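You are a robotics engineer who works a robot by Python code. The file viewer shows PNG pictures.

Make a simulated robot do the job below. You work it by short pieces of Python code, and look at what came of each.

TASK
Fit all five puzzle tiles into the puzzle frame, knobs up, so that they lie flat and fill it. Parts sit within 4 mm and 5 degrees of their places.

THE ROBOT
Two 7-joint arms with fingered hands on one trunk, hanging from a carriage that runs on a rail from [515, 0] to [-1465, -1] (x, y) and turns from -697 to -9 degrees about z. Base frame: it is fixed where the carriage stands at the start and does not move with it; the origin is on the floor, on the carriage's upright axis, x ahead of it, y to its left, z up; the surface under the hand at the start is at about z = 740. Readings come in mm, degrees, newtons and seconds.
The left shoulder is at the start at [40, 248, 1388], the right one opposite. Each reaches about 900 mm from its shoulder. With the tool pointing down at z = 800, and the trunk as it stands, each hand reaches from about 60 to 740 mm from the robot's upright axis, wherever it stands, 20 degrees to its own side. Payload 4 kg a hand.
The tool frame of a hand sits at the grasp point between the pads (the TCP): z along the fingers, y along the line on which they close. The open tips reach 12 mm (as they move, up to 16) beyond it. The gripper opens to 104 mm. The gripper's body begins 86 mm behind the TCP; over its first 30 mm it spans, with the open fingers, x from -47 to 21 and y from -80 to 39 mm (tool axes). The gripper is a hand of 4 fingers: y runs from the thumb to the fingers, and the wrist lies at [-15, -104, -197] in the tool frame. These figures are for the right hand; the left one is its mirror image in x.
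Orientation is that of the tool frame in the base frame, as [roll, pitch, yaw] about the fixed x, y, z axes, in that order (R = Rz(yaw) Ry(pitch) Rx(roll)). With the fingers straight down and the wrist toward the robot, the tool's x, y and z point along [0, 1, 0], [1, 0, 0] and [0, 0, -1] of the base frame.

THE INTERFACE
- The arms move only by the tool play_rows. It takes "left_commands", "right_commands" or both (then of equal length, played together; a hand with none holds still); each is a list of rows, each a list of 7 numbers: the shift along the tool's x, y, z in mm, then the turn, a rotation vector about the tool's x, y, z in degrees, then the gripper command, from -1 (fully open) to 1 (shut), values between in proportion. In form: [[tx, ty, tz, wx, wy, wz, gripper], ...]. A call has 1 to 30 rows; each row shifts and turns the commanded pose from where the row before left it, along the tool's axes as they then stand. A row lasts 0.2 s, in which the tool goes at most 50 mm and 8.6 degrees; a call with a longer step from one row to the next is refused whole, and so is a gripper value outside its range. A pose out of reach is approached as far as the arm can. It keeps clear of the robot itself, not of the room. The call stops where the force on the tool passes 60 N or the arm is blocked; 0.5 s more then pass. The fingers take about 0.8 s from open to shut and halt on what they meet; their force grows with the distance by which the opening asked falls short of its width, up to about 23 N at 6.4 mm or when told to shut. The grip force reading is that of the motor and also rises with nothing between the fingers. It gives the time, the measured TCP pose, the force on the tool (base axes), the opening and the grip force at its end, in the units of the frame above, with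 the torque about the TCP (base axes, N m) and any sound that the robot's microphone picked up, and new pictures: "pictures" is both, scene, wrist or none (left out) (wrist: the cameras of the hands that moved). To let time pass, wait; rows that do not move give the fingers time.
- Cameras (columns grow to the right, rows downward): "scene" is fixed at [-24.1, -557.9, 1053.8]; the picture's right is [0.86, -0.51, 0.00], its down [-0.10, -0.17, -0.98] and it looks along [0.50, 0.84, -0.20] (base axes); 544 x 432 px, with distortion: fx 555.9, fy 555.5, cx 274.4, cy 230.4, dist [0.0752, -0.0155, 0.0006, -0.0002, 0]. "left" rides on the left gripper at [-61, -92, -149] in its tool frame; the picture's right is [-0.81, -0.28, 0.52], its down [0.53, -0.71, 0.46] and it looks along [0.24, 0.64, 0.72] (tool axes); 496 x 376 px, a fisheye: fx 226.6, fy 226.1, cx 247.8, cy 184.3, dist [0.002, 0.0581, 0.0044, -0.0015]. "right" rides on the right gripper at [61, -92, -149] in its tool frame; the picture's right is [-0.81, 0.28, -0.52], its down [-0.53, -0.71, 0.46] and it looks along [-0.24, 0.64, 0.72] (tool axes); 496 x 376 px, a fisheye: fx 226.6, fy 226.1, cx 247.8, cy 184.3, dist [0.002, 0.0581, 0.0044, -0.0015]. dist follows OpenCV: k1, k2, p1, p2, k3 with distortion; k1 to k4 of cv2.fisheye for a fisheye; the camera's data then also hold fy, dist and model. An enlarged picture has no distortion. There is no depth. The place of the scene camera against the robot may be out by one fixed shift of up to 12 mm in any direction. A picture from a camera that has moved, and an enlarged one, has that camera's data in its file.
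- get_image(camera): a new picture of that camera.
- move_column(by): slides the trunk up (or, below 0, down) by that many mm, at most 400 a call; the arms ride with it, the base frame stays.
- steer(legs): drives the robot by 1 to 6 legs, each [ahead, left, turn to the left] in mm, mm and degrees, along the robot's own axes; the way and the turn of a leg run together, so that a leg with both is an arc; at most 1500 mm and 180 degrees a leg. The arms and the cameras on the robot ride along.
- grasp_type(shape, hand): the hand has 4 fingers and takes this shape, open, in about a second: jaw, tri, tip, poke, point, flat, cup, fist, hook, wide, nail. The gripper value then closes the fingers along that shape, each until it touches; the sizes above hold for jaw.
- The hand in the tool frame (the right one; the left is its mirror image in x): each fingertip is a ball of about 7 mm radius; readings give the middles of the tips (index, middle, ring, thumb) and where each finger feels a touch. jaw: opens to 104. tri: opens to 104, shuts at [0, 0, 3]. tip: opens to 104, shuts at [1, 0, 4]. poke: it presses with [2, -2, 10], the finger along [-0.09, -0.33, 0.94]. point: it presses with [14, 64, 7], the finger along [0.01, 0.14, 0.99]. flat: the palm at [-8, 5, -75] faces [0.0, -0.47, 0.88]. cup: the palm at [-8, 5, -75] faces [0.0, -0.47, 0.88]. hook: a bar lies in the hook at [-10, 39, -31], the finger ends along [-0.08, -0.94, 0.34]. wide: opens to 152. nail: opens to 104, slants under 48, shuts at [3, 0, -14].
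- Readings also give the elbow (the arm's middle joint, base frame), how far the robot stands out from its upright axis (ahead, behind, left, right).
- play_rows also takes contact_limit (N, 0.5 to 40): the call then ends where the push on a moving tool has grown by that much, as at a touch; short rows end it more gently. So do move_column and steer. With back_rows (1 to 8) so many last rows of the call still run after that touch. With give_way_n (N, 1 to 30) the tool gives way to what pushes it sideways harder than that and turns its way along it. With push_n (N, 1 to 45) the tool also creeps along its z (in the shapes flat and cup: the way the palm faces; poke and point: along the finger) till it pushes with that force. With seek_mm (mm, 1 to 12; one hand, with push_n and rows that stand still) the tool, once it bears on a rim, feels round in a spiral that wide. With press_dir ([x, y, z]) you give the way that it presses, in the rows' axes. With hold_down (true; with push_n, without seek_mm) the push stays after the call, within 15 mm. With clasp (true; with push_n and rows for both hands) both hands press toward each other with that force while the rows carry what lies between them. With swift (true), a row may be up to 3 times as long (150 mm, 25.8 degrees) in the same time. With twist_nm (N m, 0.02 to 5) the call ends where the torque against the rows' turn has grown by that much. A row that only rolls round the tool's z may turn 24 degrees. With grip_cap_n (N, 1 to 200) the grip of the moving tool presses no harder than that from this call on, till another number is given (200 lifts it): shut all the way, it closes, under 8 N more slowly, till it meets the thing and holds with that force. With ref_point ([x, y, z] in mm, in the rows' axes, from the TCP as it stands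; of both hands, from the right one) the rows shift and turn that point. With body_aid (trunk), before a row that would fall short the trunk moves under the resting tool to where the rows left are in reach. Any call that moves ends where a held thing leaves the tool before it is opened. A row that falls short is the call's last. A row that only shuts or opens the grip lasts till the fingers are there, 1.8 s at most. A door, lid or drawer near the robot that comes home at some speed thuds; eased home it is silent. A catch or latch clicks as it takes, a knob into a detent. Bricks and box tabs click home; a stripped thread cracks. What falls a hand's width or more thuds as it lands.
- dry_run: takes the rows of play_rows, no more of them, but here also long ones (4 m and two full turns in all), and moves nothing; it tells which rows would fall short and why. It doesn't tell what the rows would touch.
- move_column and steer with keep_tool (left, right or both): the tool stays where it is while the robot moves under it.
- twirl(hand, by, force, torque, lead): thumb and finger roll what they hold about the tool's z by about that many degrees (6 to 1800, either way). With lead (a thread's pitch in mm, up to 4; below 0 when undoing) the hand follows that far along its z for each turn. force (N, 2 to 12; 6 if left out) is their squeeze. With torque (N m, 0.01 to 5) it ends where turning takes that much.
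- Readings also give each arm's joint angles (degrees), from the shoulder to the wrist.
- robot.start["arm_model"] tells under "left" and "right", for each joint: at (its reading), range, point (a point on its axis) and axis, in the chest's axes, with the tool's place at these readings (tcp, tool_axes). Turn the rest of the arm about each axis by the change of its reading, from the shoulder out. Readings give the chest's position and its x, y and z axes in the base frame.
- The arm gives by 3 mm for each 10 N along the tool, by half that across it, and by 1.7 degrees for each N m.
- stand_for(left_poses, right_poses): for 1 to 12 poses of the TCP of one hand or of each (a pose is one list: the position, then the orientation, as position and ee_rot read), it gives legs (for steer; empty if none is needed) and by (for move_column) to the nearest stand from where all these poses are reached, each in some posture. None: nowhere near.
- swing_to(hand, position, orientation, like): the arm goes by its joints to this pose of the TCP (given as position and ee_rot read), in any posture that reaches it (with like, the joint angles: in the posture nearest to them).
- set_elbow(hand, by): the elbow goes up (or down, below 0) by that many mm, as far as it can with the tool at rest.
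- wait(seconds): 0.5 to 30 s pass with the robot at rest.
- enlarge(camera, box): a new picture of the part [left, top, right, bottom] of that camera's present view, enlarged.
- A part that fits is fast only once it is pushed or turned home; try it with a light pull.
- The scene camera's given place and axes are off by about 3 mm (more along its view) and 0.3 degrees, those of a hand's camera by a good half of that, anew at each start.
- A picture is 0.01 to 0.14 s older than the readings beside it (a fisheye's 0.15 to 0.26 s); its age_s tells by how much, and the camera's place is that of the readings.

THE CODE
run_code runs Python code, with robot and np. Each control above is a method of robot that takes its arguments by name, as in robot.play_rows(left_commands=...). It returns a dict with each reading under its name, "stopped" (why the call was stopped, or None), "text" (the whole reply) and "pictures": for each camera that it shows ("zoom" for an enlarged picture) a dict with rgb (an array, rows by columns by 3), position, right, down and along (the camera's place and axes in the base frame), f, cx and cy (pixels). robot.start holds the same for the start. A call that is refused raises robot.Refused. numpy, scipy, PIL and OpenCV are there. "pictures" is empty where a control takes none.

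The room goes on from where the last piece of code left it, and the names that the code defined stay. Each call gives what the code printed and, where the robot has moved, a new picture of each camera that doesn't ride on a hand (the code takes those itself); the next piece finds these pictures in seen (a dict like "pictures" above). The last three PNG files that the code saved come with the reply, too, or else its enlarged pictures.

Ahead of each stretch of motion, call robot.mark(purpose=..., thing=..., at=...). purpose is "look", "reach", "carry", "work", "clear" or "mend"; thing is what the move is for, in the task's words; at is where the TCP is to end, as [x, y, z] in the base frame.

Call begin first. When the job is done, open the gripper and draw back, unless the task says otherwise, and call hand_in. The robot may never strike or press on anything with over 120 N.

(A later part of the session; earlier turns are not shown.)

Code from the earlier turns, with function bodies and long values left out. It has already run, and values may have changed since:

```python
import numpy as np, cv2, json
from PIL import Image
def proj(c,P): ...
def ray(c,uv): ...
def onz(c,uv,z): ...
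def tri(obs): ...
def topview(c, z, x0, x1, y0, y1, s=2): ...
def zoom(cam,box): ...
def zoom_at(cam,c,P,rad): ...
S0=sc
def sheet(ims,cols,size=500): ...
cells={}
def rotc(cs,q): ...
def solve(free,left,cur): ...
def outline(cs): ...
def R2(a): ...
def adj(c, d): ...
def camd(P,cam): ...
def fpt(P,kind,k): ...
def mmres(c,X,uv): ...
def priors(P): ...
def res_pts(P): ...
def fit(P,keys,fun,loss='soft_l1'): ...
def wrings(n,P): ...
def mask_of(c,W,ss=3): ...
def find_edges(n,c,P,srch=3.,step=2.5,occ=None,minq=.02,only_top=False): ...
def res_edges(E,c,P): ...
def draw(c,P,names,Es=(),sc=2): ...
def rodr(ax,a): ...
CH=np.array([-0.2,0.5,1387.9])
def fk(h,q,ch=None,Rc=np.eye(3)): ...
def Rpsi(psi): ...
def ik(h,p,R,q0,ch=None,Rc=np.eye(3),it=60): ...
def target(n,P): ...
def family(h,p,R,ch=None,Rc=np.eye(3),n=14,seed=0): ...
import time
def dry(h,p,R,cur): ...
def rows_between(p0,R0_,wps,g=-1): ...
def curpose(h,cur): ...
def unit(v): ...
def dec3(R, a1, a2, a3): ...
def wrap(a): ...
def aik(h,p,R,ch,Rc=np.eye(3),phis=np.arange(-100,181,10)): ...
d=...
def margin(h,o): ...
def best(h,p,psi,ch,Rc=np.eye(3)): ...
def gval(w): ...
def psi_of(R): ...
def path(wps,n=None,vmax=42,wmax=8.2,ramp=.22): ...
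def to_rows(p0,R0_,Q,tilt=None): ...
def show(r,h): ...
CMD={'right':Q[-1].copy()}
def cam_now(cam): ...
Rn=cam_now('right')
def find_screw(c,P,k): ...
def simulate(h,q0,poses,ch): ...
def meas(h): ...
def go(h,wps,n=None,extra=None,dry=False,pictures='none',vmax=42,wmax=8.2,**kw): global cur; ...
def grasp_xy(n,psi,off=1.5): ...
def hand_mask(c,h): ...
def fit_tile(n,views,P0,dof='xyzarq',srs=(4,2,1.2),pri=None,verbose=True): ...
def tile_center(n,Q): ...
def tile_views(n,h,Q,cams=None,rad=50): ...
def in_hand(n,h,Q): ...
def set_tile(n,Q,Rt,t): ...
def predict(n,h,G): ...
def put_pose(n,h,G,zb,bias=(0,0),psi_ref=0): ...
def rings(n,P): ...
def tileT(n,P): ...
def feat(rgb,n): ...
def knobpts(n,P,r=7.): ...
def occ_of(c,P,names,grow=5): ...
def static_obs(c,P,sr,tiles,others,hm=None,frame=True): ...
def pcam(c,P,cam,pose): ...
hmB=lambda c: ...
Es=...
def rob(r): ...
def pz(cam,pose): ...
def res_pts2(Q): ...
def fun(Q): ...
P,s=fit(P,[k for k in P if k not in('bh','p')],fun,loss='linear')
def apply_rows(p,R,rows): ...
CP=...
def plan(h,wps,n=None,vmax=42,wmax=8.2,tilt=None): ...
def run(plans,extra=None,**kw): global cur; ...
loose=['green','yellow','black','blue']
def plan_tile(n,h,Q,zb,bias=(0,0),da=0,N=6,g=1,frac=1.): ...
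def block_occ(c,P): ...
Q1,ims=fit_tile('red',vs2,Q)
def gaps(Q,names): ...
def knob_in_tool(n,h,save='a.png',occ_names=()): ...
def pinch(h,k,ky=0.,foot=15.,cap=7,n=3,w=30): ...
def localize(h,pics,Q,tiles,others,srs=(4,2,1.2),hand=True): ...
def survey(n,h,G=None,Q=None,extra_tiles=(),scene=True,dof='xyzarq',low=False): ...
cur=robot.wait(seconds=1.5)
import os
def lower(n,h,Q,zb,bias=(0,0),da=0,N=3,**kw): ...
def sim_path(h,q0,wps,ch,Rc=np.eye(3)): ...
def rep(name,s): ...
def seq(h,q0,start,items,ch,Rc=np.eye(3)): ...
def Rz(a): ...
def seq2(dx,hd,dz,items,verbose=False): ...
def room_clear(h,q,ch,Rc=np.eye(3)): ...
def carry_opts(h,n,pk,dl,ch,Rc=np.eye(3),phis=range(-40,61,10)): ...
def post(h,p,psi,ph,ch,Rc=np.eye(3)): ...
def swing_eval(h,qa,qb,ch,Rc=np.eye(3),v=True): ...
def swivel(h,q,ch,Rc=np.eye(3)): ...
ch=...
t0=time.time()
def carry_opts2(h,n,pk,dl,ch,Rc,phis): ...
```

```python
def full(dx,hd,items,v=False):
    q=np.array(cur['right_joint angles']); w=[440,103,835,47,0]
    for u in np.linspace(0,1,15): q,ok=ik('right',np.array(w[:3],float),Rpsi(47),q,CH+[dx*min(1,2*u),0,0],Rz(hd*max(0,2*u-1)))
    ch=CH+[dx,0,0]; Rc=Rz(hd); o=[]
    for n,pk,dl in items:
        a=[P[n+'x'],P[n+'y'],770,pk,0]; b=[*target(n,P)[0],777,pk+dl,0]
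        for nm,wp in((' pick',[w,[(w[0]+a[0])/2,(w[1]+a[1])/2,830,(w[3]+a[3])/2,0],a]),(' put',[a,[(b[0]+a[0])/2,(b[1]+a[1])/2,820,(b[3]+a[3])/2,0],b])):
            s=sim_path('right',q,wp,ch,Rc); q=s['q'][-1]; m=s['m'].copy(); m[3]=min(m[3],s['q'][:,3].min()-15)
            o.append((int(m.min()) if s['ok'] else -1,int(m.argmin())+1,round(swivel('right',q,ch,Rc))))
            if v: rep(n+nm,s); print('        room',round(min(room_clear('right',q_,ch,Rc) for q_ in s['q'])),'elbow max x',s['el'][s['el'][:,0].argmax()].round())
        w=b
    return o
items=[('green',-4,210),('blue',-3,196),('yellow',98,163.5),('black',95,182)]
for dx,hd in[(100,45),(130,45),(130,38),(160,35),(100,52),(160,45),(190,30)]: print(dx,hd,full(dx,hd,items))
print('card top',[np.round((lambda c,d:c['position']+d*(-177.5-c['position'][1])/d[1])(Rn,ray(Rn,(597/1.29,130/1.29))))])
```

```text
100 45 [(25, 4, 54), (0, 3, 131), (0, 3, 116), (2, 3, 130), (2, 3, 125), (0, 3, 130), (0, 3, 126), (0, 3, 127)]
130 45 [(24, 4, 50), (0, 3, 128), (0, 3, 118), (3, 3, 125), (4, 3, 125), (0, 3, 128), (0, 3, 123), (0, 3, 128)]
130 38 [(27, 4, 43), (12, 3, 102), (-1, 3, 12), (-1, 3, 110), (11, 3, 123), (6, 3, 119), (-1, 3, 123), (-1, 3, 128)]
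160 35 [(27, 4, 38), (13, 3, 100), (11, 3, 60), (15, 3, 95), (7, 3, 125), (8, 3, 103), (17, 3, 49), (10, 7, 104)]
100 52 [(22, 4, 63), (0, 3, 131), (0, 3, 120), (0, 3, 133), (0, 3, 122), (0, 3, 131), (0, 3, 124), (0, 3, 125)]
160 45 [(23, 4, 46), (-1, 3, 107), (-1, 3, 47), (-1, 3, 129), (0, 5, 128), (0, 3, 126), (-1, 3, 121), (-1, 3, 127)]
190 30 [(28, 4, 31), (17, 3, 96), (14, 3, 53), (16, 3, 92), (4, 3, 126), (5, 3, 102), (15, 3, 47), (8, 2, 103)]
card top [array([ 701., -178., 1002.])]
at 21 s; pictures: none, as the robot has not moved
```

```python
def full(dx,hd,dz,ph,items,v=False):
    w=[500,100,835,35,0]; ch=CH+[dx,0,dz]; Rc=Rz(hd); o=[]; q=post('right',w[:3],w[3],ph,ch,Rc)
    for n,pk,dl in items:
        a=[P[n+'x'],P[n+'y'],770,pk,0]; b=[*target(n,P)[0],777,pk+dl,0]
        for nm,wp in((' pick',[w,[(w[0]+a[0])/2,(w[1]+a[1])/2,830,(w[3]+a[3])/2,0],a]),(' put',[a,[(b[0]+a[0])/2,(b[1]+a[1])/2,820,(b[3]+a[3])/2,0],b])):
            s=sim_path('right',q,wp,ch,Rc); q=s['q'][-1]; m=s['m'].copy(); m[3]=min(m[3],s['q'][:,3].min()-15)
            o.append((int(m.min()) if s['ok'] else -1,int(m.argmin())+1,round(swivel('right',q,ch,Rc))))
            if v: rep(n+nm,s); print('        room',round(min(room_clear('right',q_,ch,Rc) for q_ in s['q'])),'elbow max x',s['el'][s['el'][:,0].argmax()].round())
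        w=b
    return o
for dx,hd,dz in[(100,45,0),(130,45,0),(130,45,-50),(160,40,0),(160,40,-50),(200,40,-40),(160,50,-50)]:
    for ph in(10,25): print(dx,hd,dz,ph,full(dx,hd,dz,ph,items))
```

```text
100 45 0 10 [(23, 2, 0), (23, 2, 65), (32, 2, 22), (32, 2, 63), (41, 2, 53), (19, 7, 77), (20, 7, 23), (6, 7, 80)]
100 45 0 25 [(28, 4, 16), (34, 2, 75), (33, 4, 38), (35, 4, 74), (43, 4, 69), (22, 7, 86), (22, 7, 34), (8, 7, 88)]
130 45 0 10 [(26, 2, 4), (26, 2, 68), (30, 4, 27), (31, 4, 68), (43, 2, 59), (25, 7, 80), (25, 6, 25), (11, 7, 83)]
130 45 0 25 [(27, 4, 20), (33, 4, 79), (30, 4, 44), (31, 4, 79), (45, 2, 75), (27, 7, 90), (28, 7, 35), (13, 7, 92)]
130 45 -50 10 [(18, 4, 4), (24, 4, 59), (21, 4, 34), (22, 4, 60), (40, 6, 49), (16, 6, 73), (16, 6, 21), (13, 6, 76)]
130 45 -50 25 [(18, 4, 20), (24, 4, 66), (21, 4, 59), (22, 4, 69), (46, 6, 61), (21, 6, 80), (21, 6, 31), (15, 7, 83)]
160 40 0 10 [(28, 4, 6), (30, 2, 70), (28, 4, 31), (31, 4, 70), (38, 2, 62), (28, 7, 83), (28, 6, 26), (12, 7, 86)]
160 40 0 25 [(28, 4, 23), (33, 4, 83), (28, 4, 49), (31, 4, 83), (38, 2, 81), (25, 3, 94), (25, 3, 37), (13, 7, 96)]
160 40 -50 10 [(19, 4, 7), (24, 4, 59), (19, 4, 37), (22, 4, 61), (40, 2, 50), (18, 6, 74), (18, 6, 21), (15, 6, 78)]
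160 40 -50 25 [(-1, 1, 38), (-1, 1, 29), (-1, 1, 64), (-1, 1, 30), (-1, 1, 36), (-1, 1, 28), (-1, 1, 22), (-1, 1, 22)]
200 40 -40 10 [(19, 4, 12), (22, 4, 65), (18, 4, 46), (20, 4, 68), (40, 2, 57), (26, 6, 80), (26, 6, 25), (20, 7, 84)]
200 40 -40 25 [(19, 4, 29), (22, 4, 77), (18, 4, 65), (20, 4, 81), (37, 3, 72), (24, 3, 92), (24, 3, 37), (21, 7, 94)]
160 50 -50 10 [(14, 4, 10), (19, 4, 62), (16, 4, 56), (18, 4, 67), (42, 4, 58), (23, 6, 77), (23, 6, 26), (18, 6, 81)]
160 50 -50 25 [(14, 4, 26), (19, 4, 69), (16, 4, 82), (18, 4, 75), (42, 4, 67), (28, 6, 85), (28, 6, 34), (23, 6, 88)]
at 21 s; pictures: none, as the robot has not moved
```

```python
p,R=CP['right']; ps=CMD['right'][3]; go_=gval(32)
s=sim_path('left',cur['left_joint angles'],[[335,198,994,0,0],[130,195,815,0,0]],CH); rep('left park',s); print(min(room_clear('left',q,CH) for q in s['q']))
robot.mark(purpose='clear',thing='red puzzle tile',at=[float(p[0]),float(p[1]),835.])
def release(h,w=32):
    global cur
    cur=robot.play_rows(**{h+'_commands':[[0,0,0,0,0,0,gval(w)]]}); CMD[h][4]=gval(w); print(cur['stopped'],cur[h+'_width'],cur[h+'_fingertips'],cur.get(h+'_touch'))
pl={'right':None,'left':plan('left',[[215,196,930,0,-1],[130,195,815,0,-1]])}
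print(robot.dry_run(left_commands=pl['left'][1])['text'])
release('right')
pl['right']=plan('right',[[p[0],p[1],835,ps,go_]],n=5)
run(pl)
def check(n,h='right',others=()):
    Q,vs=survey(n,h,Q=dict(P),low=True); os.remove('b.png'); return Q
Q=check('red'); gaps(Q,['red'])
```

```text
left park    ok margins [  0  30 135   1 133  40 138] q [-66   7 -10 123 -31 -23  34] elbow end [-242.  285. 1229.] at max y [-162.  329. 1145.]
56.73797490882407
left hand would fall short: row 2, 3, 4 (row 2: joint 4 at its end (1 is at the shoulder); short by 8.0 mm and 0.0 degrees; another posture of the arm reaches the last pose; with body_aid the robot looks for a place from which the rows are in reach)
left fingertips at the last pose, as now bent (base frame): [[188.0, 189.0, 812.0], [189.0, 206.0, 811.0], [190.0, 223.0, 815.0], [71.0, 195.0, 813.0]]
None 32.6 [[-0.8, 22.8, 4.6], [-8.1, -3.7, -48.6], [-25.6, -6.2, -56.4], [-0.2, -23.9, 2.7]] None
t 23.2 stopped None chest [-0.3, -0.1, 1388.1]
   right_position [440.3, 103.6, 792.0]
   right_ee_rot [-179.8, 0.1, 137.1]
   right_force [-0.3, -0.3, 0.2]
   right_wrist_torque [0.0, -0.01, 0.0]
   right_width 32.4
   right_finger_force 0.2
   right_shape tip
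   right_fingertips [[-0.8, 22.8, 4.6], [-8.7, -3.9, -47.6], [-24.8, -6.8, -55.0], [-0.2, -23.9, 2.7]]
   right_joint angles [32.8, 9.3, -78.6, 70.8, 19.2, -38.4, 26.9]
   right_elbow [218.8, -271.5, 1115.0]
   right joints allow a turn about the tool's z of [50.0, -30.0]
   commanded [440.2 103.1 835. ] [180.   -0.  137.1]
t 23.2 stopped None chest [-0.3, -0.1, 1388.1]
   left_position [319.1, 197.3, 987.5]
   left_ee_rot [179.9, 0.0, 90.0]
   left_force [0.6, 1.5, 0.0]
   left_wrist_torque [-0.02, -0.03, -0.03]
   left_width 103.7
   left_finger_force 0.1
   left_shape jaw
   left_fingertips [[-5.9, 57.5, 3.4], [11.2, 58.3, 4.3], [28.2, 60.2, 0.8], [-0.1, -58.8, 2.6]]
   left_joint angles [-34.4, 14.8, -11.5, 143.8, -6.6, -72.0, 19.6]
   left_elbow [-110.1, 323.0, 1112.6]
   left hand out of reach, approached as far as the arm can row 2 (row 2: joint 4 at its end (1 is at the shoulder); short by 8.0 mm and 0.0 degrees)
   left joints allow a turn about the tool's z of [290.0, -40.0]
   commanded [130. 195. 815.] [180.   0.  90.]
localize [-2.16 -1.07 -0.24 -0.02  0.14  0.01] 146 median 0.1 [('b', [-0.13, -0.13]), ('c', [-0.04, 0.03]), ('b', [-0.22, -0.1])]
red {'x': 440.05, 'y': 104.11, 'z': 749.44, 'a': 0.19, 'r': 0.85, 'q': 0.34} [(70, 0.03)]
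red {'x': 440.7, 'y': 105.32, 'z': 749.16, 'a': 0.13, 'r': -0.08, 'q': 0.19} [(71, 0.05)]
red {'x': 440.05, 'y': 104.4, 'z': 749.55, 'a': 0.09, 'r': -0.11, 'q': 0.24} [(70, 0.07), (71, 0.07)]
target [439.69 104.15] -0.16 error [0.36 0.25] 0.24
red {'wall': 0.83, 'block': 1.29, 'yellow': 1.85, 'green': 2.5, 'blue': 2.39, 'black': 1.84}
at 23 s; pictures: scene, a.png
```

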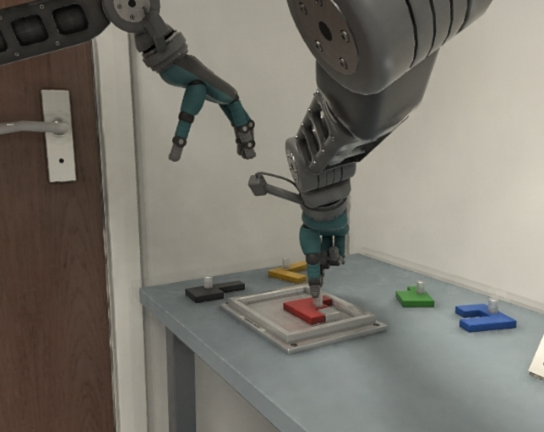

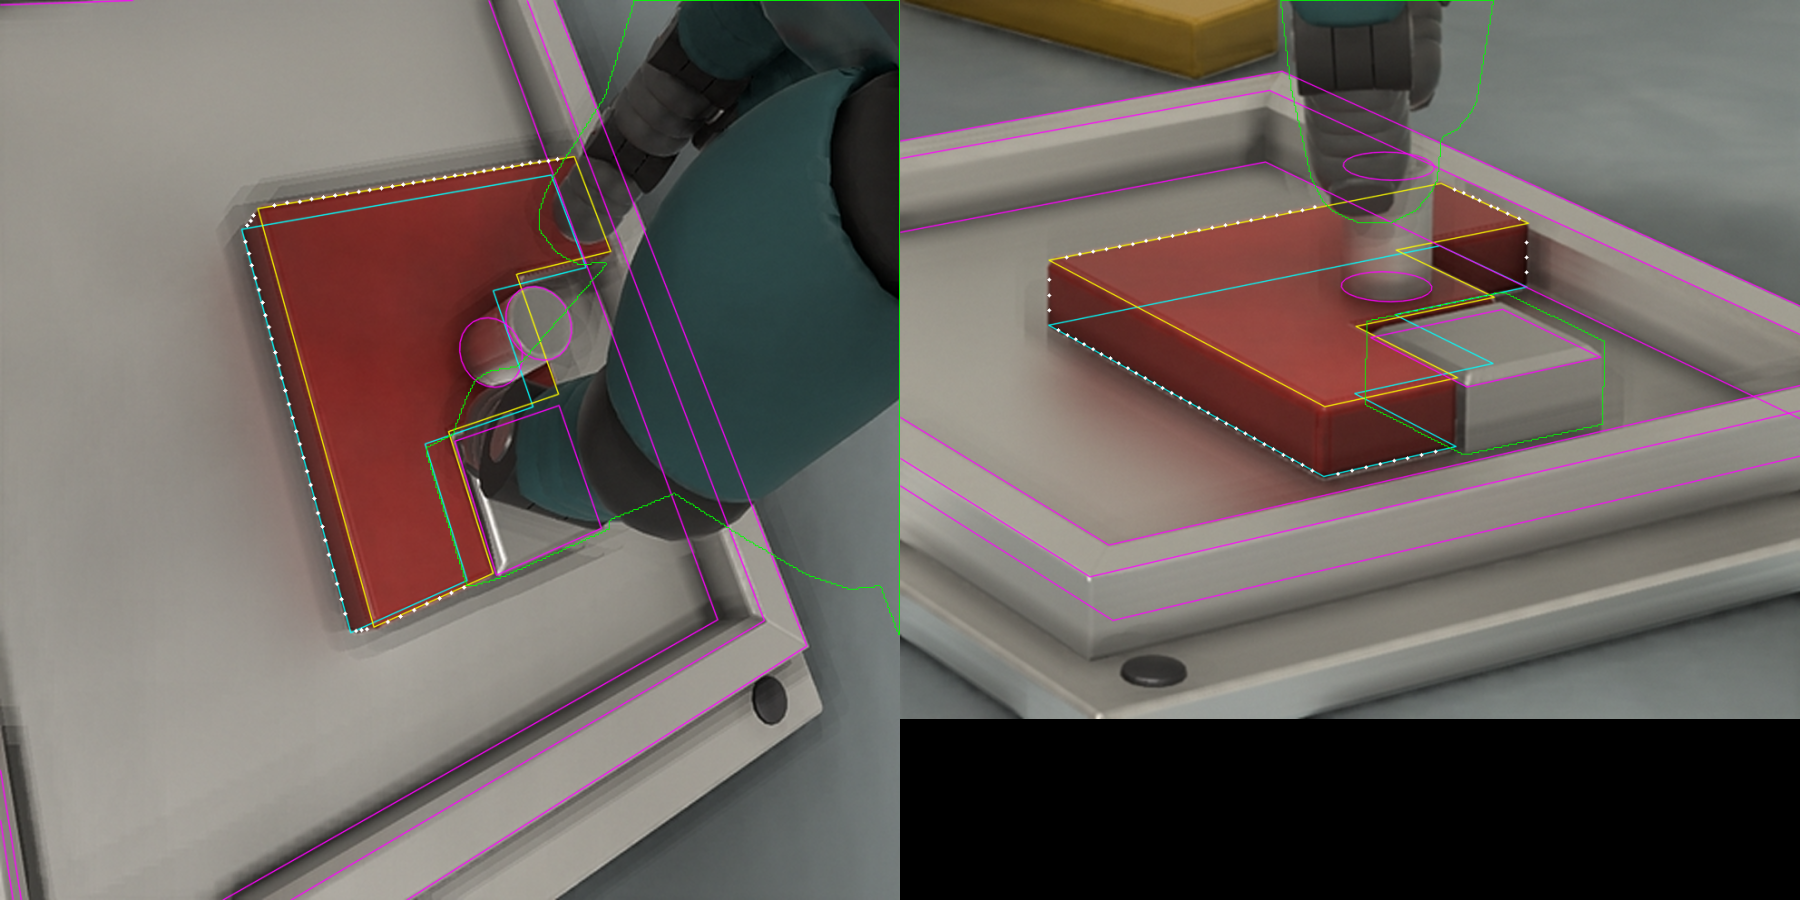

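```python
P.update(redx=440.05,redy=104.4,reda=.1)
for h in('left','right'):
    CP[h]=meas(h); CMD[h][:3]=CP[h][0]
wl=[[285,198,895,0,-1],[165,200,800,0,-1]]
s=sim_path('left',cur['left_joint angles'],[[319,197,987,0,0]]+wl,CH); rep('left park',s)
pl={'right':plan('right',[[440,103,830,47,go_]],n=4),'left':plan('left',wl)}
N=len(pl['left'][1]); print(pl['left'][0].round())
t=robot.dry_run(left_commands=pl['left'][1],right_commands=pl['right'][1]+[[0,0,0,0,0,0,go_]]*(N-4))['text']; print(t)
if 'every row is in reach' in t: run(pl)
```

```text
left park    ok margins [  7  32 135   1 138  43 141] q [-59   9 -10 120 -26 -26  31] elbow end [-220.  293. 1196.] at max y [-133.  326. 1123.]
[[318. 197. 982.   0.  -1.]
 [314. 197. 964.   0.  -1.]
 [305. 198. 935.   0.  -1.]
 [289. 198. 902.   0.  -1.]
 [268. 198. 872.   0.  -1.]
 [243. 199. 847.   0.  -1.]
 [213. 199. 825.   0.  -1.]
 [187. 200. 810.   0.  -1.]
 [171. 200. 802.   0.  -1.]
 [165. 200. 800.   0.  -1.]]
every row is in reach
left fingertips at the last pose, as now bent (base frame): [[221.0, 194.0, 796.0], [222.0, 211.0, 795.0], [223.0, 228.0, 799.0], [104.0, 200.0, 797.0]]
right fingertips at the last pose, as now bent (base frame): [[455.0, 119.0, 827.0], [443.0, 93.0, 879.0], [453.0, 80.0, 886.0], [423.0, 84.0, 828.0]]
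t 25.6 stopped None chest [-0.5, -0.1, 1387.9]
   right_position [439.6, 102.4, 831.5]
   right_ee_rot [-179.8, 0.0, 137.1]
   right_force [0.3, 0.1, 0.3]
   right_wrist_torque [-0.03, -0.03, 0.02]
   right_width 32.4
   right_finger_force 0.1
   right_shape tip
   right_fingertips [[-0.8, 22.8, 4.6], [-8.7, -3.9, -47.6], [-24.8, -6.8, -55.0], [-0.2, -23.9, 2.7]]
   right_joint angles [34.0, 12.2, -77.2, 79.2, 20.4, -44.5, 27.1]
   right_elbow [227.9, -289.5, 1121.0]
   right joints allow a turn about the tool's z of [60.0, -90.0]
   commanded [440. 103. 830.] [180.   0. 137.]
t 25.6 stopped None chest [-0.5, -0.1, 1387.9]
   left_position [164.1, 199.6, 798.1]
   left_ee_rot [179.9, 0.0, 90.0]
   left_force [-0.3, -0.1, -0.5]
   left_wrist_torque [0.0, -0.07, 0.01]
   left_width 103.7
   left_finger_force 0.1
   left_shape jaw
   left_fingertips [[-5.9, 57.5, 3.4], [11.2, 58.3, 4.3], [28.2, 60.2, 0.8], [-0.1, -58.8, 2.6]]
   left_joint angles [-58.2, 13.2, -12.5, 119.5, -30.6, -27.6, 39.6]
   left_elbow [-215.2, 319.2, 1193.4]
   left joints allow a turn about the tool's z of [300.0, -20.0]
   commanded [165. 200. 800.] [180.   0.  90.]
at 26 s; pictures: scene
```

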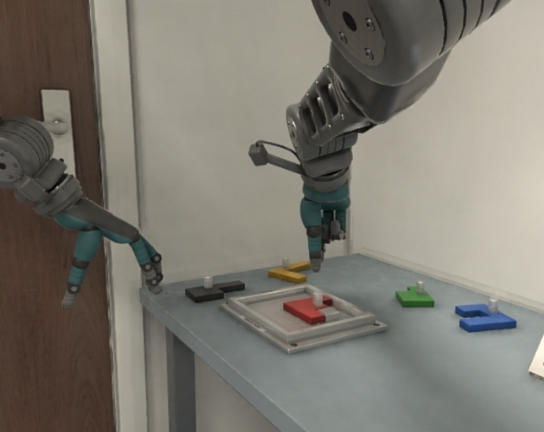

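```python
robot.mark(purpose='reach',thing='green puzzle tile',at=[P['greenx'],P['greeny'],768.])
cur=robot.steer(legs=[[143,-55,42]],keep_tool='right'); print(cur['text'])
```

```text
time_s: 32.2
left_position: [133.4, 258.2, 798.4]
left_ee_rot: [-180.0, 0.0, 132.6]
left_force: [0.3, -0.1, -0.8]
left_wrist_torque: [0.02, 0.03, -0.02]
left_width: 103.7
left_finger_force: 0.2
left_shape: jaw
left_fingertips: [[-5.9, 57.5, 3.4], [11.2, 58.3, 4.3], [28.2, 60.2, 0.8], [-0.1, -58.8, 2.6]]
left_joint angles: [-58.1, 13.1, -12.5, 119.4, -30.4, -27.7, 39.4]
left_elbow: [-222.7, 88.2, 1196.9]
right_position: [435.2, 104.3, 832.0]
right_ee_rot: [180.0, 0.1, 138.0]
right_force: [0.0, -1.1, 0.5]
right_wrist_torque: [0.02, 0.0, 0.0]
right_width: 32.4
right_finger_force: 0.1
right_shape: tip
right_fingertips: [[-0.8, 22.8, 4.6], [-8.7, -3.9, -47.6], [-24.8, -6.8, -55.0], [-0.2, -23.9, 2.7]]
right_joint angles: [-2.1, 43.4, -64.3, 118.3, -20.8, -63.6, 74.7]
right_elbow: [482.2, -302.7, 1132.8]
trunk travel left (down, up): [-510.0, 253.0]
robot x, y, heading: [148.4, 1.9, 42.6]
stands out: [330.0, 292.0, 379.0, 527.0]
chest position: [147.2, -1.1, 1388.5]
chest axes: [[0.7362, 0.6768, -0.0002], [-0.6768, 0.7362, -0.0002], [0.0, 0.0002, 1.0]]
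at 32 s; pictures: scene
```

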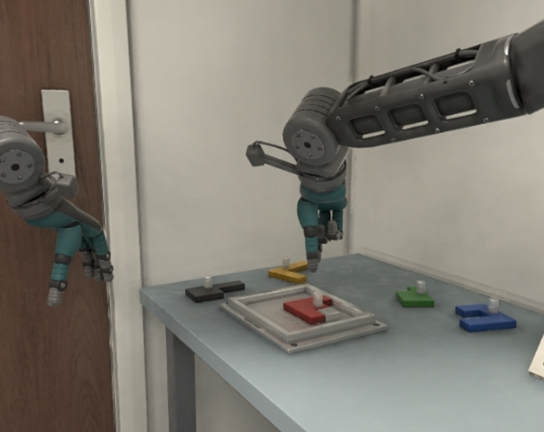

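```python
def stand(): return np.array(cur['chest position']),np.array(cur['chest axes']).T
ch,Rc=stand(); q=np.array(cur['right_joint angles']); print(fk('right',q,ch,Rc)[0],swivel('right',q,ch,Rc))
for h in('left','right'):
    CP[h]=meas(h); CMD[h][:3]=CP[h][0]; CMD[h][3]=psi_of(CP[h][1])
def full2(q,items,v=False):
    w=[*CP['right'][0],CMD['right'][3],0]; o=[]
    for n,pk,dl in items:
        a=[P[n+'x'],P[n+'y'],770,pk,0]; b=[*target(n,P)[0],777,pk+dl,0]
        for nm,wp in((' pick',[w,[(w[0]+a[0])/2,(w[1]+a[1])/2,830,(w[3]+a[3])/2,0],a]),(' put',[a,[(b[0]+a[0])/2,(b[1]+a[1])/2,820,(b[3]+a[3])/2,0],b])):
            s=sim_path('right',q,wp,ch,Rc); q=s['q'][-1]; m=s['m'].copy(); m[3]=min(m[3],s['q'][:,3].min()-15)
            o.append((int(m.min()) if s['ok'] else -1,int(m.argmin())+1,round(swivel('right',q,ch,Rc))))
            if v: rep(n+nm,s); print('        room',round(min(room_clear('right',q_,ch,Rc) for q_ in s['q'])),'elbow max x',s['el'][s['el'][:,0].argmax()].round())
        w=b
    return o
items=[('green',-4,210),('blue',-3,196),('yellow',98,163.5),('black',93,182)]
print('as is',full2(q,items))
for ph in(15,25,35,45):
    q_=post('right',CP['right'][0],CMD['right'][3],ph,ch,Rc); print(ph,fk('right',q_,ch,Rc)[2][3].round(),full2(q_,items))
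full2(post('right',CP['right'][0],CMD['right'][3],25,ch,Rc),items,True)
Q=check('red')
```

```text
[436.28897648 103.19596293 831.85794608] 37.04053112526812
as is [(25, 4, 45), (0, 3, 127), (0, 3, 116), (3, 3, 122), (6, 3, 126), (0, 3, 127), (0, 3, 121), (0, 3, 128)]
15 [ 386. -326. 1113.] [(25, 4, 18), (33, 4, 78), (29, 4, 43), (31, 4, 78), (41, 2, 74), (28, 7, 90), (29, 7, 32), (14, 7, 92)]
25 [ 432. -320. 1120.] [(-1, 1, 43), (-1, 1, 33), (-1, 1, 65), (-1, 1, 33), (-1, 1, 41), (-1, 1, 32), (-1, 1, 28), (-1, 1, 26)]
35 [ 477. -306. 1131.] [(25, 4, 43), (0, 3, 127), (0, 3, 116), (3, 3, 122), (6, 3, 126), (0, 3, 127), (0, 3, 121), (0, 3, 128)]
45 [ 518. -286. 1144.] [(25, 4, 55), (0, 3, 127), (0, 3, 116), (3, 3, 122), (6, 3, 126), (0, 3, 127), (0, 3, 121), (0, 3, 128)]
   green pick   FAIL margins [  0   0   0  26 141  44  77] q [170 147 147  99 -18 -63  95] elbow end [ 438. -292. 1107.] at max y [ 434. -292. 1106.]
        room 196 elbow max x [ 438. -292. 1107.]
   green put    FAIL margins [  0   0   0  33 102  34  51] q [ 170  147  137  107   48  -81 -121] elbow end [ 432. -292. 1105.] at max y [ 434. -292. 1106.]
        room 179 elbow max x [ 493. -341. 1164.]
   blue pick    FAIL margins [ 0  0  0 29 96 34 51] q [167 136 147  99 -11 -63  98] elbow end [ 468. -334. 1145.] at max y [ 434. -292. 1106.]
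        room 163 elbow max x [ 505. -384. 1218.]
   blue put     FAIL margins [  0   0   0  31 105  48  60] q [ 170  147  137  108   52  -67 -112] elbow end [ 432. -292. 1105.] at max y [ 434. -292. 1106.]
        room 164 elbow max x [ 520. -363. 1207.]
   yellow pick  FAIL margins [  0   0   1  34 107  48  61] q [170 147 145 101  44 -18 -35] elbow end [ 437. -292. 1107.] at max y [ 434. -292. 1106.]
        room 211 elbow max x [ 437. -292. 1107.]
   yellow put   FAIL margins [  0   0   0  33 100  16   0] q [ 170  147  136  110   21  -99 -172] elbow end [ 432. -292. 1105.] at max y [ 434. -292. 1106.]
        room 201 elbow max x [ 438. -292. 1107.]
   black pick   FAIL margins [  0   0   3  31 108  16   1] q [170 147 129 105   9 -19   7] elbow end [ 428. -293. 1104.] at max y [ 434. -292. 1106.]
        room 231 elbow max x [ 436. -292. 1107.]
   black put    FAIL margins [  0   0   5  30 109  27   0] q [ 170  147  131  113   10  -88 -172] elbow end [ 429. -293. 1105.] at max y [ 434. -292. 1106.]
        room 239 elbow max x [ 435. -292. 1106.]
localize [-0.05 -2.24  1.14  0.22  0.09  0.12] 139 median 0.05 [('c', [-0.02, -0.04])]
red {'x': 439.84, 'y': 103.9, 'z': 749.13, 'a': 0.21, 'r': 1.33, 'q': -0.19} [(87, 0.06)]
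red {'x': 440.69, 'y': 105.28, 'z': 749.16, 'a': 0.14, 'r': -0.1, 'q': 0.21} [(71, 0.05)]
red {'x': 439.8, 'y': 104.23, 'z': 749.7, 'a': 0.03, 'r': -0.17, 'q': 0.11} [(87, 0.07), (71, 0.1)]
target [439.69 104.15] -0.16 error [0.11 0.08] 0.19
at 32 s; pictures: a.png
```

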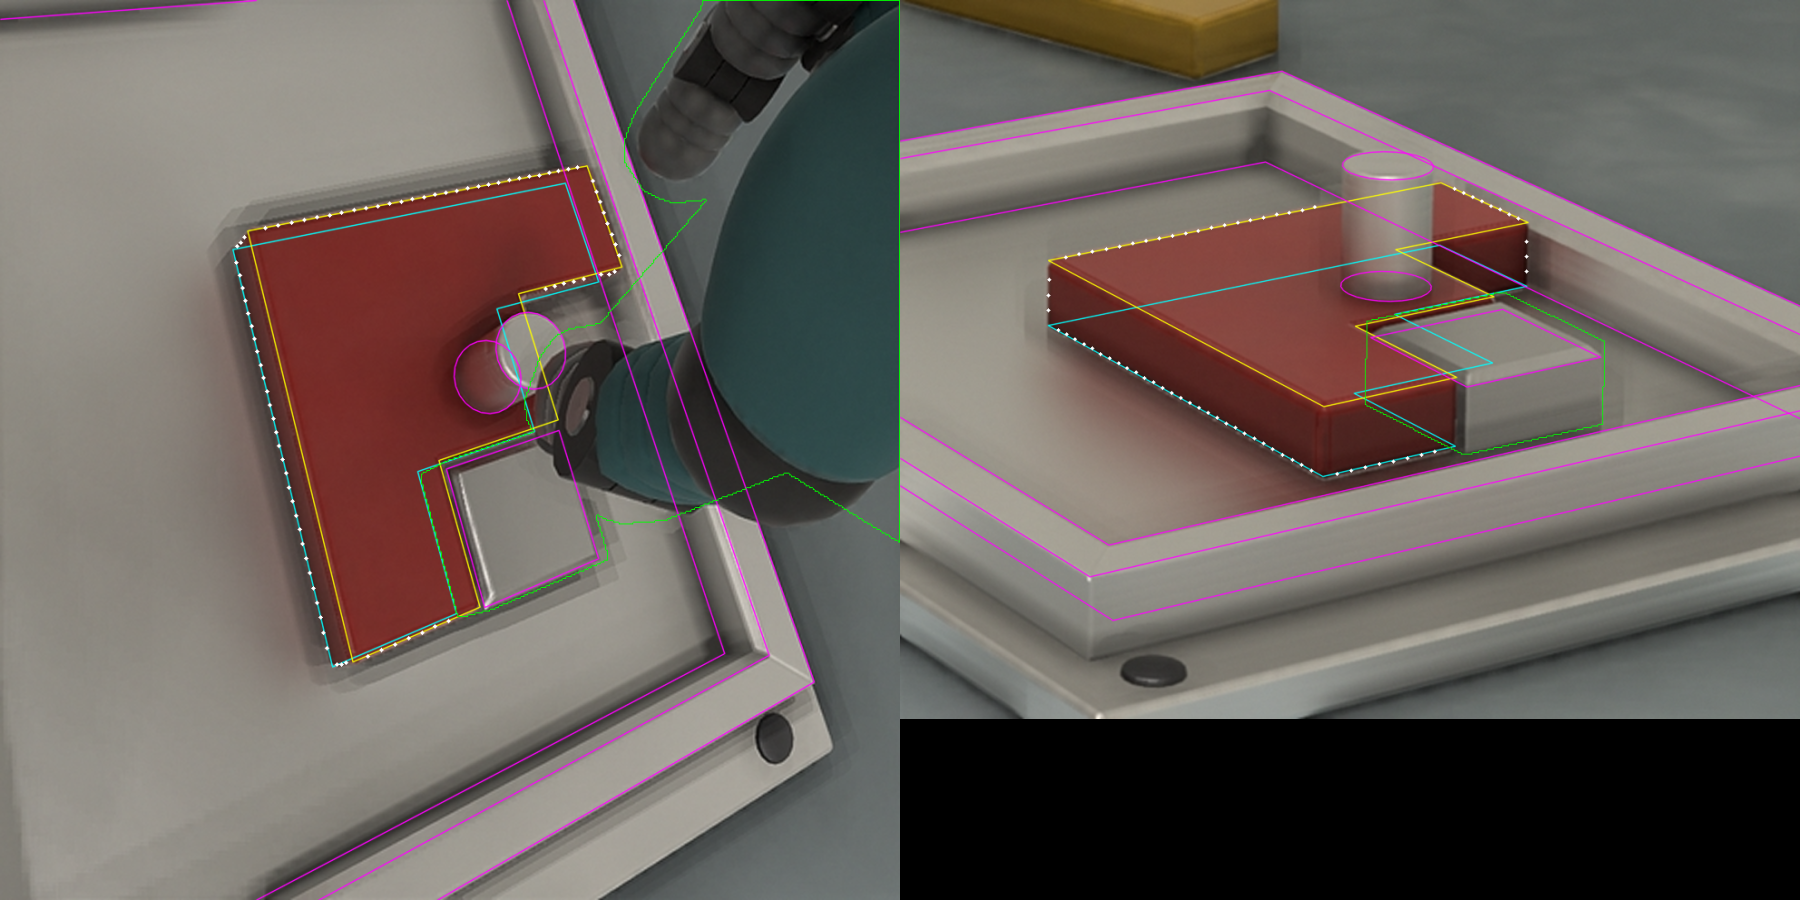

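```python
def post(h,p,psi,ph,ch,Rc=np.eye(3)):
    f=[o[1] for o in aik(h,p,Rpsi(psi),ch,Rc,phis=[ph]) if o[1][5]<0]
    return min(f,key=lambda q:abs(q[0])) if f else None
for n in loose: P[n+'z']=P['zt']; P[n+'r']=0.; P[n+'q']=0.
tp=[P['greenx'],P['greeny'],803.]; qb=post('right',tp,-4,14,ch,Rc)
o=swing_eval('right',np.array(cur['right_joint angles']),qb,ch,Rc)
if o[:,2].min()>795:
    cur=robot.swing_to(hand='right',position=tp,orientation=[180,0,86],like=[float(x) for x in qb]); show(cur,'right')
    CP['right']=(np.array(tp),Rpsi(-4)); CMD['right'][:4]=[*tp,-4]
    k,Q=knob_in_tool('green','right')
```

```text
[ -2.  43. -64. 118. -21. -64.  75.] [-11.  13. -18.  98. -27. -70.  74.]
[[                 436                  103                  832
                    48                    0                  485
                  -303                 1133                  226]
 [                 461                  121                  835
                    44                    2                  474
                  -295                 1124                  237]
 [                 486                  135                  838
                    39                    3                  464
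                  -287                 1115                  247]
 [                 511                  145                  840
                    34                    5                  452
                  -279                 1106                  259]
 [                 535                  150                  841
                    29                    5                  440
                  -271                 1099                  271]
 [                 558                  150                  841
                    24                    5                  428
                  -263                 1092                  264]
 [                 580                  145                  838
                    18                    5                  416
                  -255                 1086                  248]
 [                 599                  136                  833
                    13                    5                  403
                  -247                 1081                  231]
 [                 615                  124                  825
                     7                    3                  391
                  -239                 1077                  216]
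 [                 628                  107                  815
                     2                    2                  377
                  -231                 1073                  201]
 [                 636                   87                  803
                    -4 -9223372036854775808                  364
                  -224                 1070                  188]]
t 34.3 stopped None chest [147.1, -0.9, 1388.8]
   right_position [635.0, 85.9, 802.5]
   right_ee_rot [180.0, 0.0, 86.1]
   right_force [-0.4, -0.2, -0.1]
   right_wrist_torque [-0.01, 0.0, 0.0]
   right_width 32.4
   right_finger_force 0.0
   right_shape tip
   right_fingertips [[-0.8, 22.8, 4.6], [-8.7, -3.9, -47.6], [-24.8, -6.8, -55.0], [-0.2, -23.9, 2.7]]
   right_joint angles [-10.8, 13.6, -18.7, 98.1, -26.6, -70.8, 74.9]
   right_elbow [371.3, -225.3, 1069.8]
green {'x': 636.31, 'y': 87.29, 'z': 741.77, 'a': -30.45, 'r': 0.0, 'q': 0.0} [(75, 0.05)]
knob foot in tool [ 1.48  1.21 49.57]
at 34 s; pictures: scene, a.png
```

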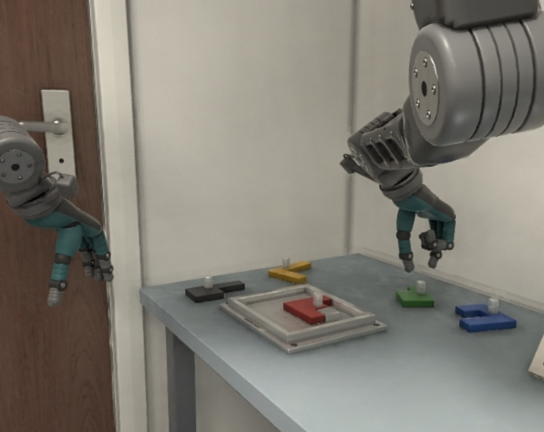

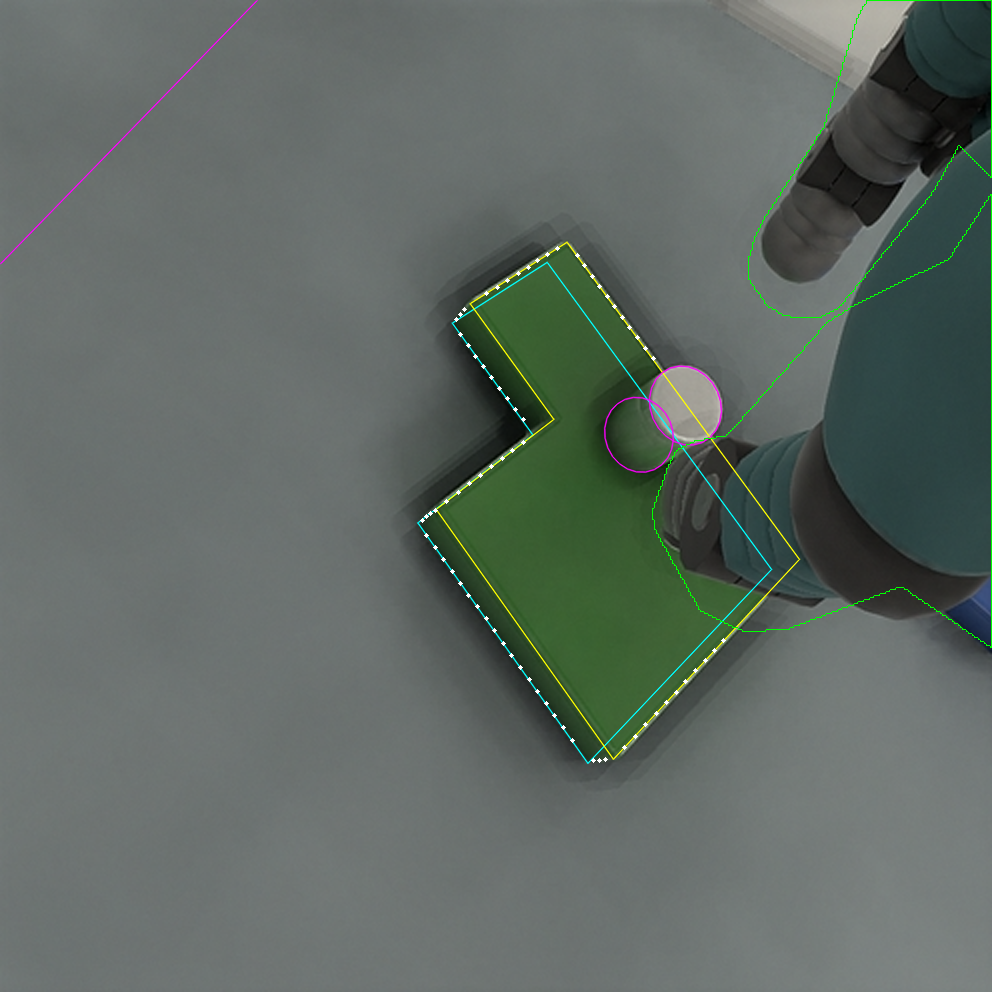

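```python
pinch('right',k,ky=-1.,n=4)
k,Q=knob_in_tool('green','right'); G=in_hand('green','right',Q)
def plan_carry(n,G,dl,zb=771.,via=None,top=812):
    p,R=CP['right']; p0s=CMD['right'][3]; pp,ps=put_pose(n,'right',G,zb,psi_ref=p0s+dl)
    mid=(p[:2]+pp[:2])/2 if via is None else np.array(via)
    wps=[[*(p[:2]+(mid-p[:2])*.02),p[2]+24,p0s+(ps-p0s)*.012,1],[*mid,top,(p0s+ps)/2,1],[*(pp[:2]+(mid-pp[:2])*.12),top-1,ps-(ps-p0s)*.1,1],[*pp,ps,1]]
    Qp,rows=plan('right',wps,vmax=16,wmax=8.45)
    ch,Rc=stand(); s=sim_path('right',cur['right_joint angles'],[[*p,p0s,1]]+wps,ch,Rc); rep(n,s); print('room',round(min(room_clear('right',q_,ch,Rc) for q_ in s['q'])),'rows',len(rows)); print(Qp[:,:4].round().astype(int).tolist())
    # lowest tile clearance over things on the way
    worst=[]
    for w in Qp:
        R_=Rpsi(w[3]); Wr=(rings(n,P)[0]@(R_@G[0]).T+R_@G[1]+w[:3]); D=np.vstack([np.linspace(Wr[i],Wr[(i+1)%len(Wr)],12) for i in range(len(Wr))])
        for m in cells:
            if m==n: continue
            d=np.linalg.norm(D[:,:2]-[P[m+'x'],P[m+'y']],axis=1).min()-7; dz=D[:,2].min()-(P[m+'z']+P['th']+P['kh']); worst.append((round(max(d,dz),1),m))
    print('least room to a knob',sorted(worst)[:3])
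    return (Qp,rows),pp
pl,pp=plan_carry('green',G,210)
print(robot.dry_run(right_commands=pl[1][:30])['text'])
```

```text
to [638.3  88.3 768.4]
t 37.2 stopped None chest [147.2, -0.9, 1388.8]
   right_position [638.4, 89.4, 769.3]
   right_ee_rot [180.0, 0.0, 86.1]
   right_force [0.0, -0.5, 0.3]
   right_wrist_torque [0.0, 0.01, -0.01]
   right_width 6.9
   right_finger_force 5.9
   right_shape tip
   right_fingertips [[3.0, 6.5, 2.5], [-8.4, -4.3, -53.4], [-25.5, -6.9, -60.2], [0.0, -7.9, 2.7]]
   right_joint angles [-9.0, 12.4, -19.1, 90.6, -28.2, -65.9, 77.6]
   right_elbow [369.7, -211.0, 1066.9]
   right joints allow a turn about the tool's z of [80.0, -90.0]
   commanded [638.3  88.3 768.4] [180.   0.  86.]
green {'x': 638.11, 'y': 76.14, 'z': 741.78, 'a': -39.36, 'r': 0.0, 'q': 0.0} [(70, 0.04)]
knob foot in tool [-13.25   0.61  16.36]
   green        ok margins [50 35 45 35 78 44 63] q [  44   32 -102   95   83  -71 -109] elbow end [ 589. -127. 1175.] at max y [ 589. -127. 1175.]
room 109 rows 31
[[638, 88, 771, -4], [638, 88, 779, -3], [636, 88, 792, -2], [627, 87, 798, 6], [617, 87, 802, 15], [607, 86, 804, 23], [597, 85, 806, 31], [587, 84, 807, 39], [577, 84, 809, 47], [567, 83, 809, 55], [557, 82, 810, 64], [547, 81, 811, 72], [537, 81, 811, 80], [526, 80, 812, 88], [516, 79, 812, 96], [505, 78, 812, 105], [494, 77, 812, 113], [483, 76, 812, 121], [471, 76, 812, 129], [459, 75, 812, 137], [446, 74, 812, 146], [434, 73, 812, 154], [423, 72, 812, 162], [412, 71, 812, 170], [402, 70, 811, 178], [392, 70, 811, 187], [385, 69, 811, 195], [378, 69, 807, 203], [373, 68, 803, 210], [371, 68, 799, 214], [370, 68, 799, 215]]
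least room to a knob [(np.float64(3.5), 'red'), (np.float64(3.7), 'red'), (np.float64(3.8), 'red')]
every row is in reach
right fingertips at the last pose, as now bent (base frame): [[366.0, 62.0, 795.0], [370.0, 77.0, 853.0], [362.0, 92.0, 861.0], [377.0, 72.0, 797.0]]
at 38 s; pictures: scene, a.png
```

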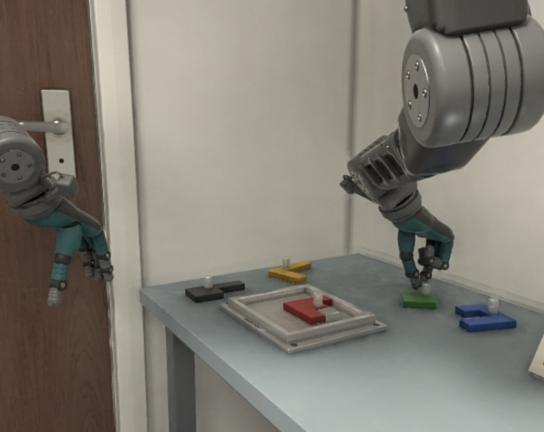

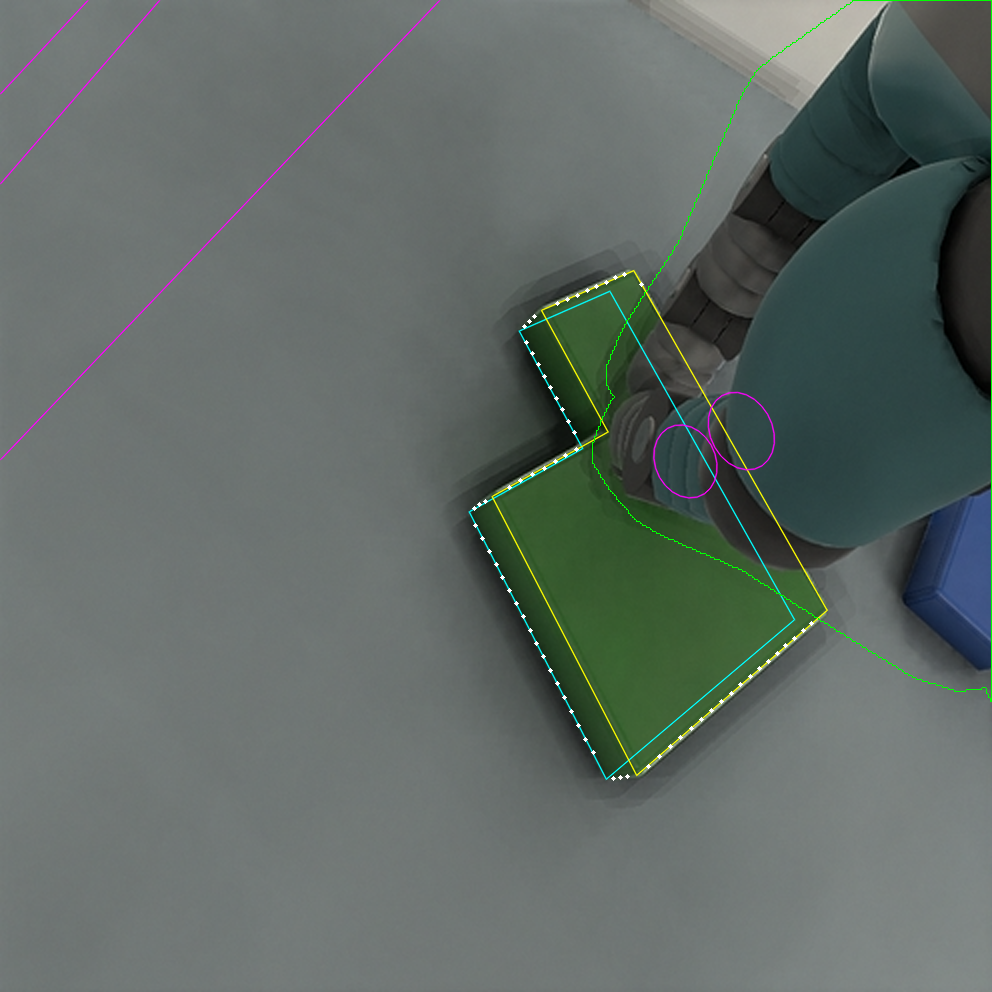

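```python
c0=cam_now('right'); Image.fromarray(c0['rgb']).resize((992,752)).save('b.png')
pics=[zoom_at('right',c0,(P['yellowx']-10,P['yellowy']-10,750),55),zoom_at('right',c0,(P['bluex']-15,P['bluey'],750),50),zoom_at('right',c0,fpt(P,'WO','a')-[0,0,15],45)]
d,Es=localize('right',pics,P,['yellow','blue'],['green'])
cc=adj(c0,d); cb=adj(c0,camd(P,'right')); p,R=meas('right')
def A_(c): return np.array([c['right'],c['down'],c['along']]).T
def to_tool(X): return R.T@(cb['position']+A_(cb)@A_(cc).T@(X-cc['position'])-p)
print('old knob foot in tool',to_tool(np.array([P['greenx'],P['greeny'],P['zt']+P['th']])).round(2))
cs=adj(zoom_at('scene',S0,(630,80,750),45),camd(P,'scene'))
Qs,ims=fit_tile('green',[(cs,hand_mask(cs,'right'))],Q,dof='xya')
im=ims[0]
for t in cur['right_fingertips']:
    u=proj(cs,p+R@np.array(t))*2; cv2.circle(im,(int(u[0]),int(u[1])),4,(255,0,0),-1)
K=knobpts('green',P); 
for W in(K[:24],K[24:]): cv2.polylines(im,[(proj(cs,W)*2).astype(np.int32)],True,(255,128,0),1)
Image.fromarray(sheet([im]+[draw(adj(c,d),P,['frame','yellow','blue'],E) for c,E in zip(pics,Es)],2,800)).save('a.png')
```

```text
Traceback (most recent call last):
  File "code44", line 3, in <module>
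    pics=[zoom_at('right',c0,(P['yellowx']-10,P['yellowy']-10,750),55),zoom_at('right',c0,(P['bluex']-15,P['bluey'],750),50),zoom_at('right',c0,fpt(P,'WO','a')-[0,0,15],45)]
          ~~~~~~~^^^^^^^^^^^^^^^^^^^^^^^^^^^^^^^^^^^^^^^^^^^^^^^^^^^^^
  File "code3", line 8, in zoom_at
    return zoom(cam,box)
  File "code2", line 40, in zoom
    return robot.enlarge(camera=cam,box=box)['pictures']['zoom']
           ~~~~~~~~~~~~~^^^^^^^^^^^^^^^^^^^^
Refused: the box must be [left, top, right, bottom]
at 38 s; pictures: b.png
```

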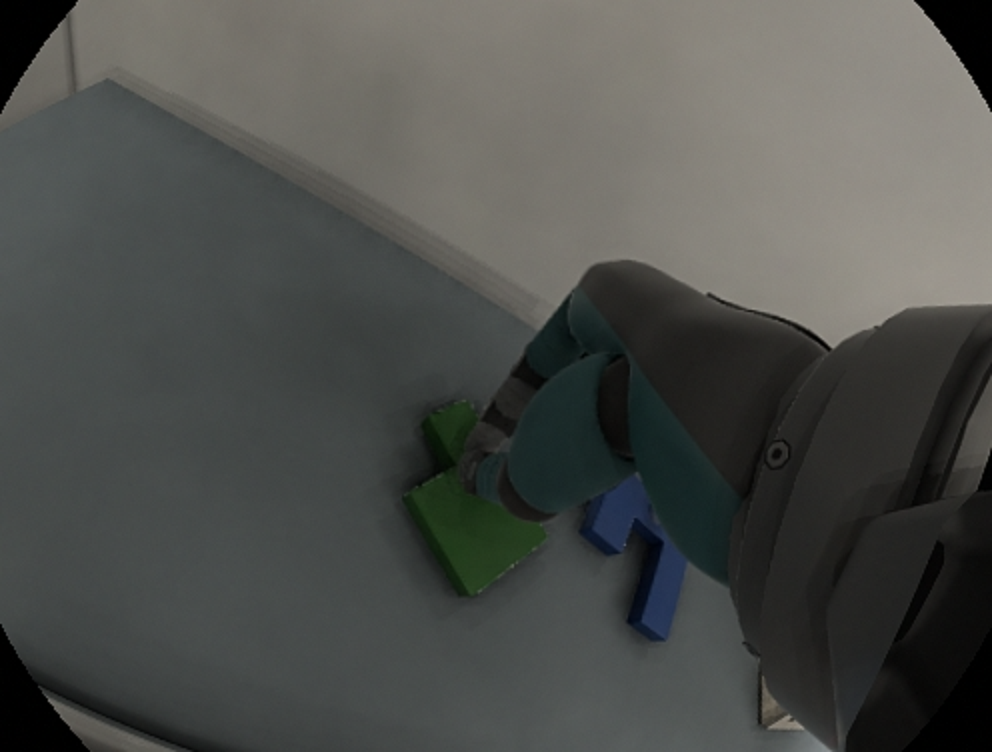

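```python
p,R=meas('right')
cs=adj(zoom_at('scene',S0,(632,78,750),45),camd(P,'scene'))
Qs,ims=fit_tile('green',[(cs,hand_mask(cs,'right'))],Q,dof='xya')
im=ims[0]
for t in cur['right_fingertips']:
    u=proj(cs,p+R@np.array(t))*2; cv2.circle(im,(int(u[0]),int(u[1])),4,(255,0,0),-1)
K=knobpts('green',P); 
for W in(K[:24],K[24:]): cv2.polylines(im,[(proj(cs,W)*2).astype(np.int32)],True,(255,128,0),1)
cb=adj(zoom_at('right',c0,(P['bluex']-15,P['bluey'],750),50),camd(P,'right'))
Qb,imb=fit_tile('blue',[(cb,hand_mask(cb,'right'))],P,dof='xya'); print('blue known',P['bluex'],P['bluey'])
Image.fromarray(sheet([im,imb[0]],2,900)).save('a.png'); os.remove('b.png')
```

```text
green {'x': 636.81, 'y': 76.74, 'z': 741.78, 'a': -38.88, 'r': 0.0, 'q': 0.0} [(67, 0.08)]
blue {'x': 662.43, 'y': -33.38, 'z': 741.57, 'a': -16.09, 'r': 0.0, 'q': 0.0} [(10, 0.03)]
blue known 661.4767907007114 -32.6653783614403
at 38 s; pictures: a.png
```

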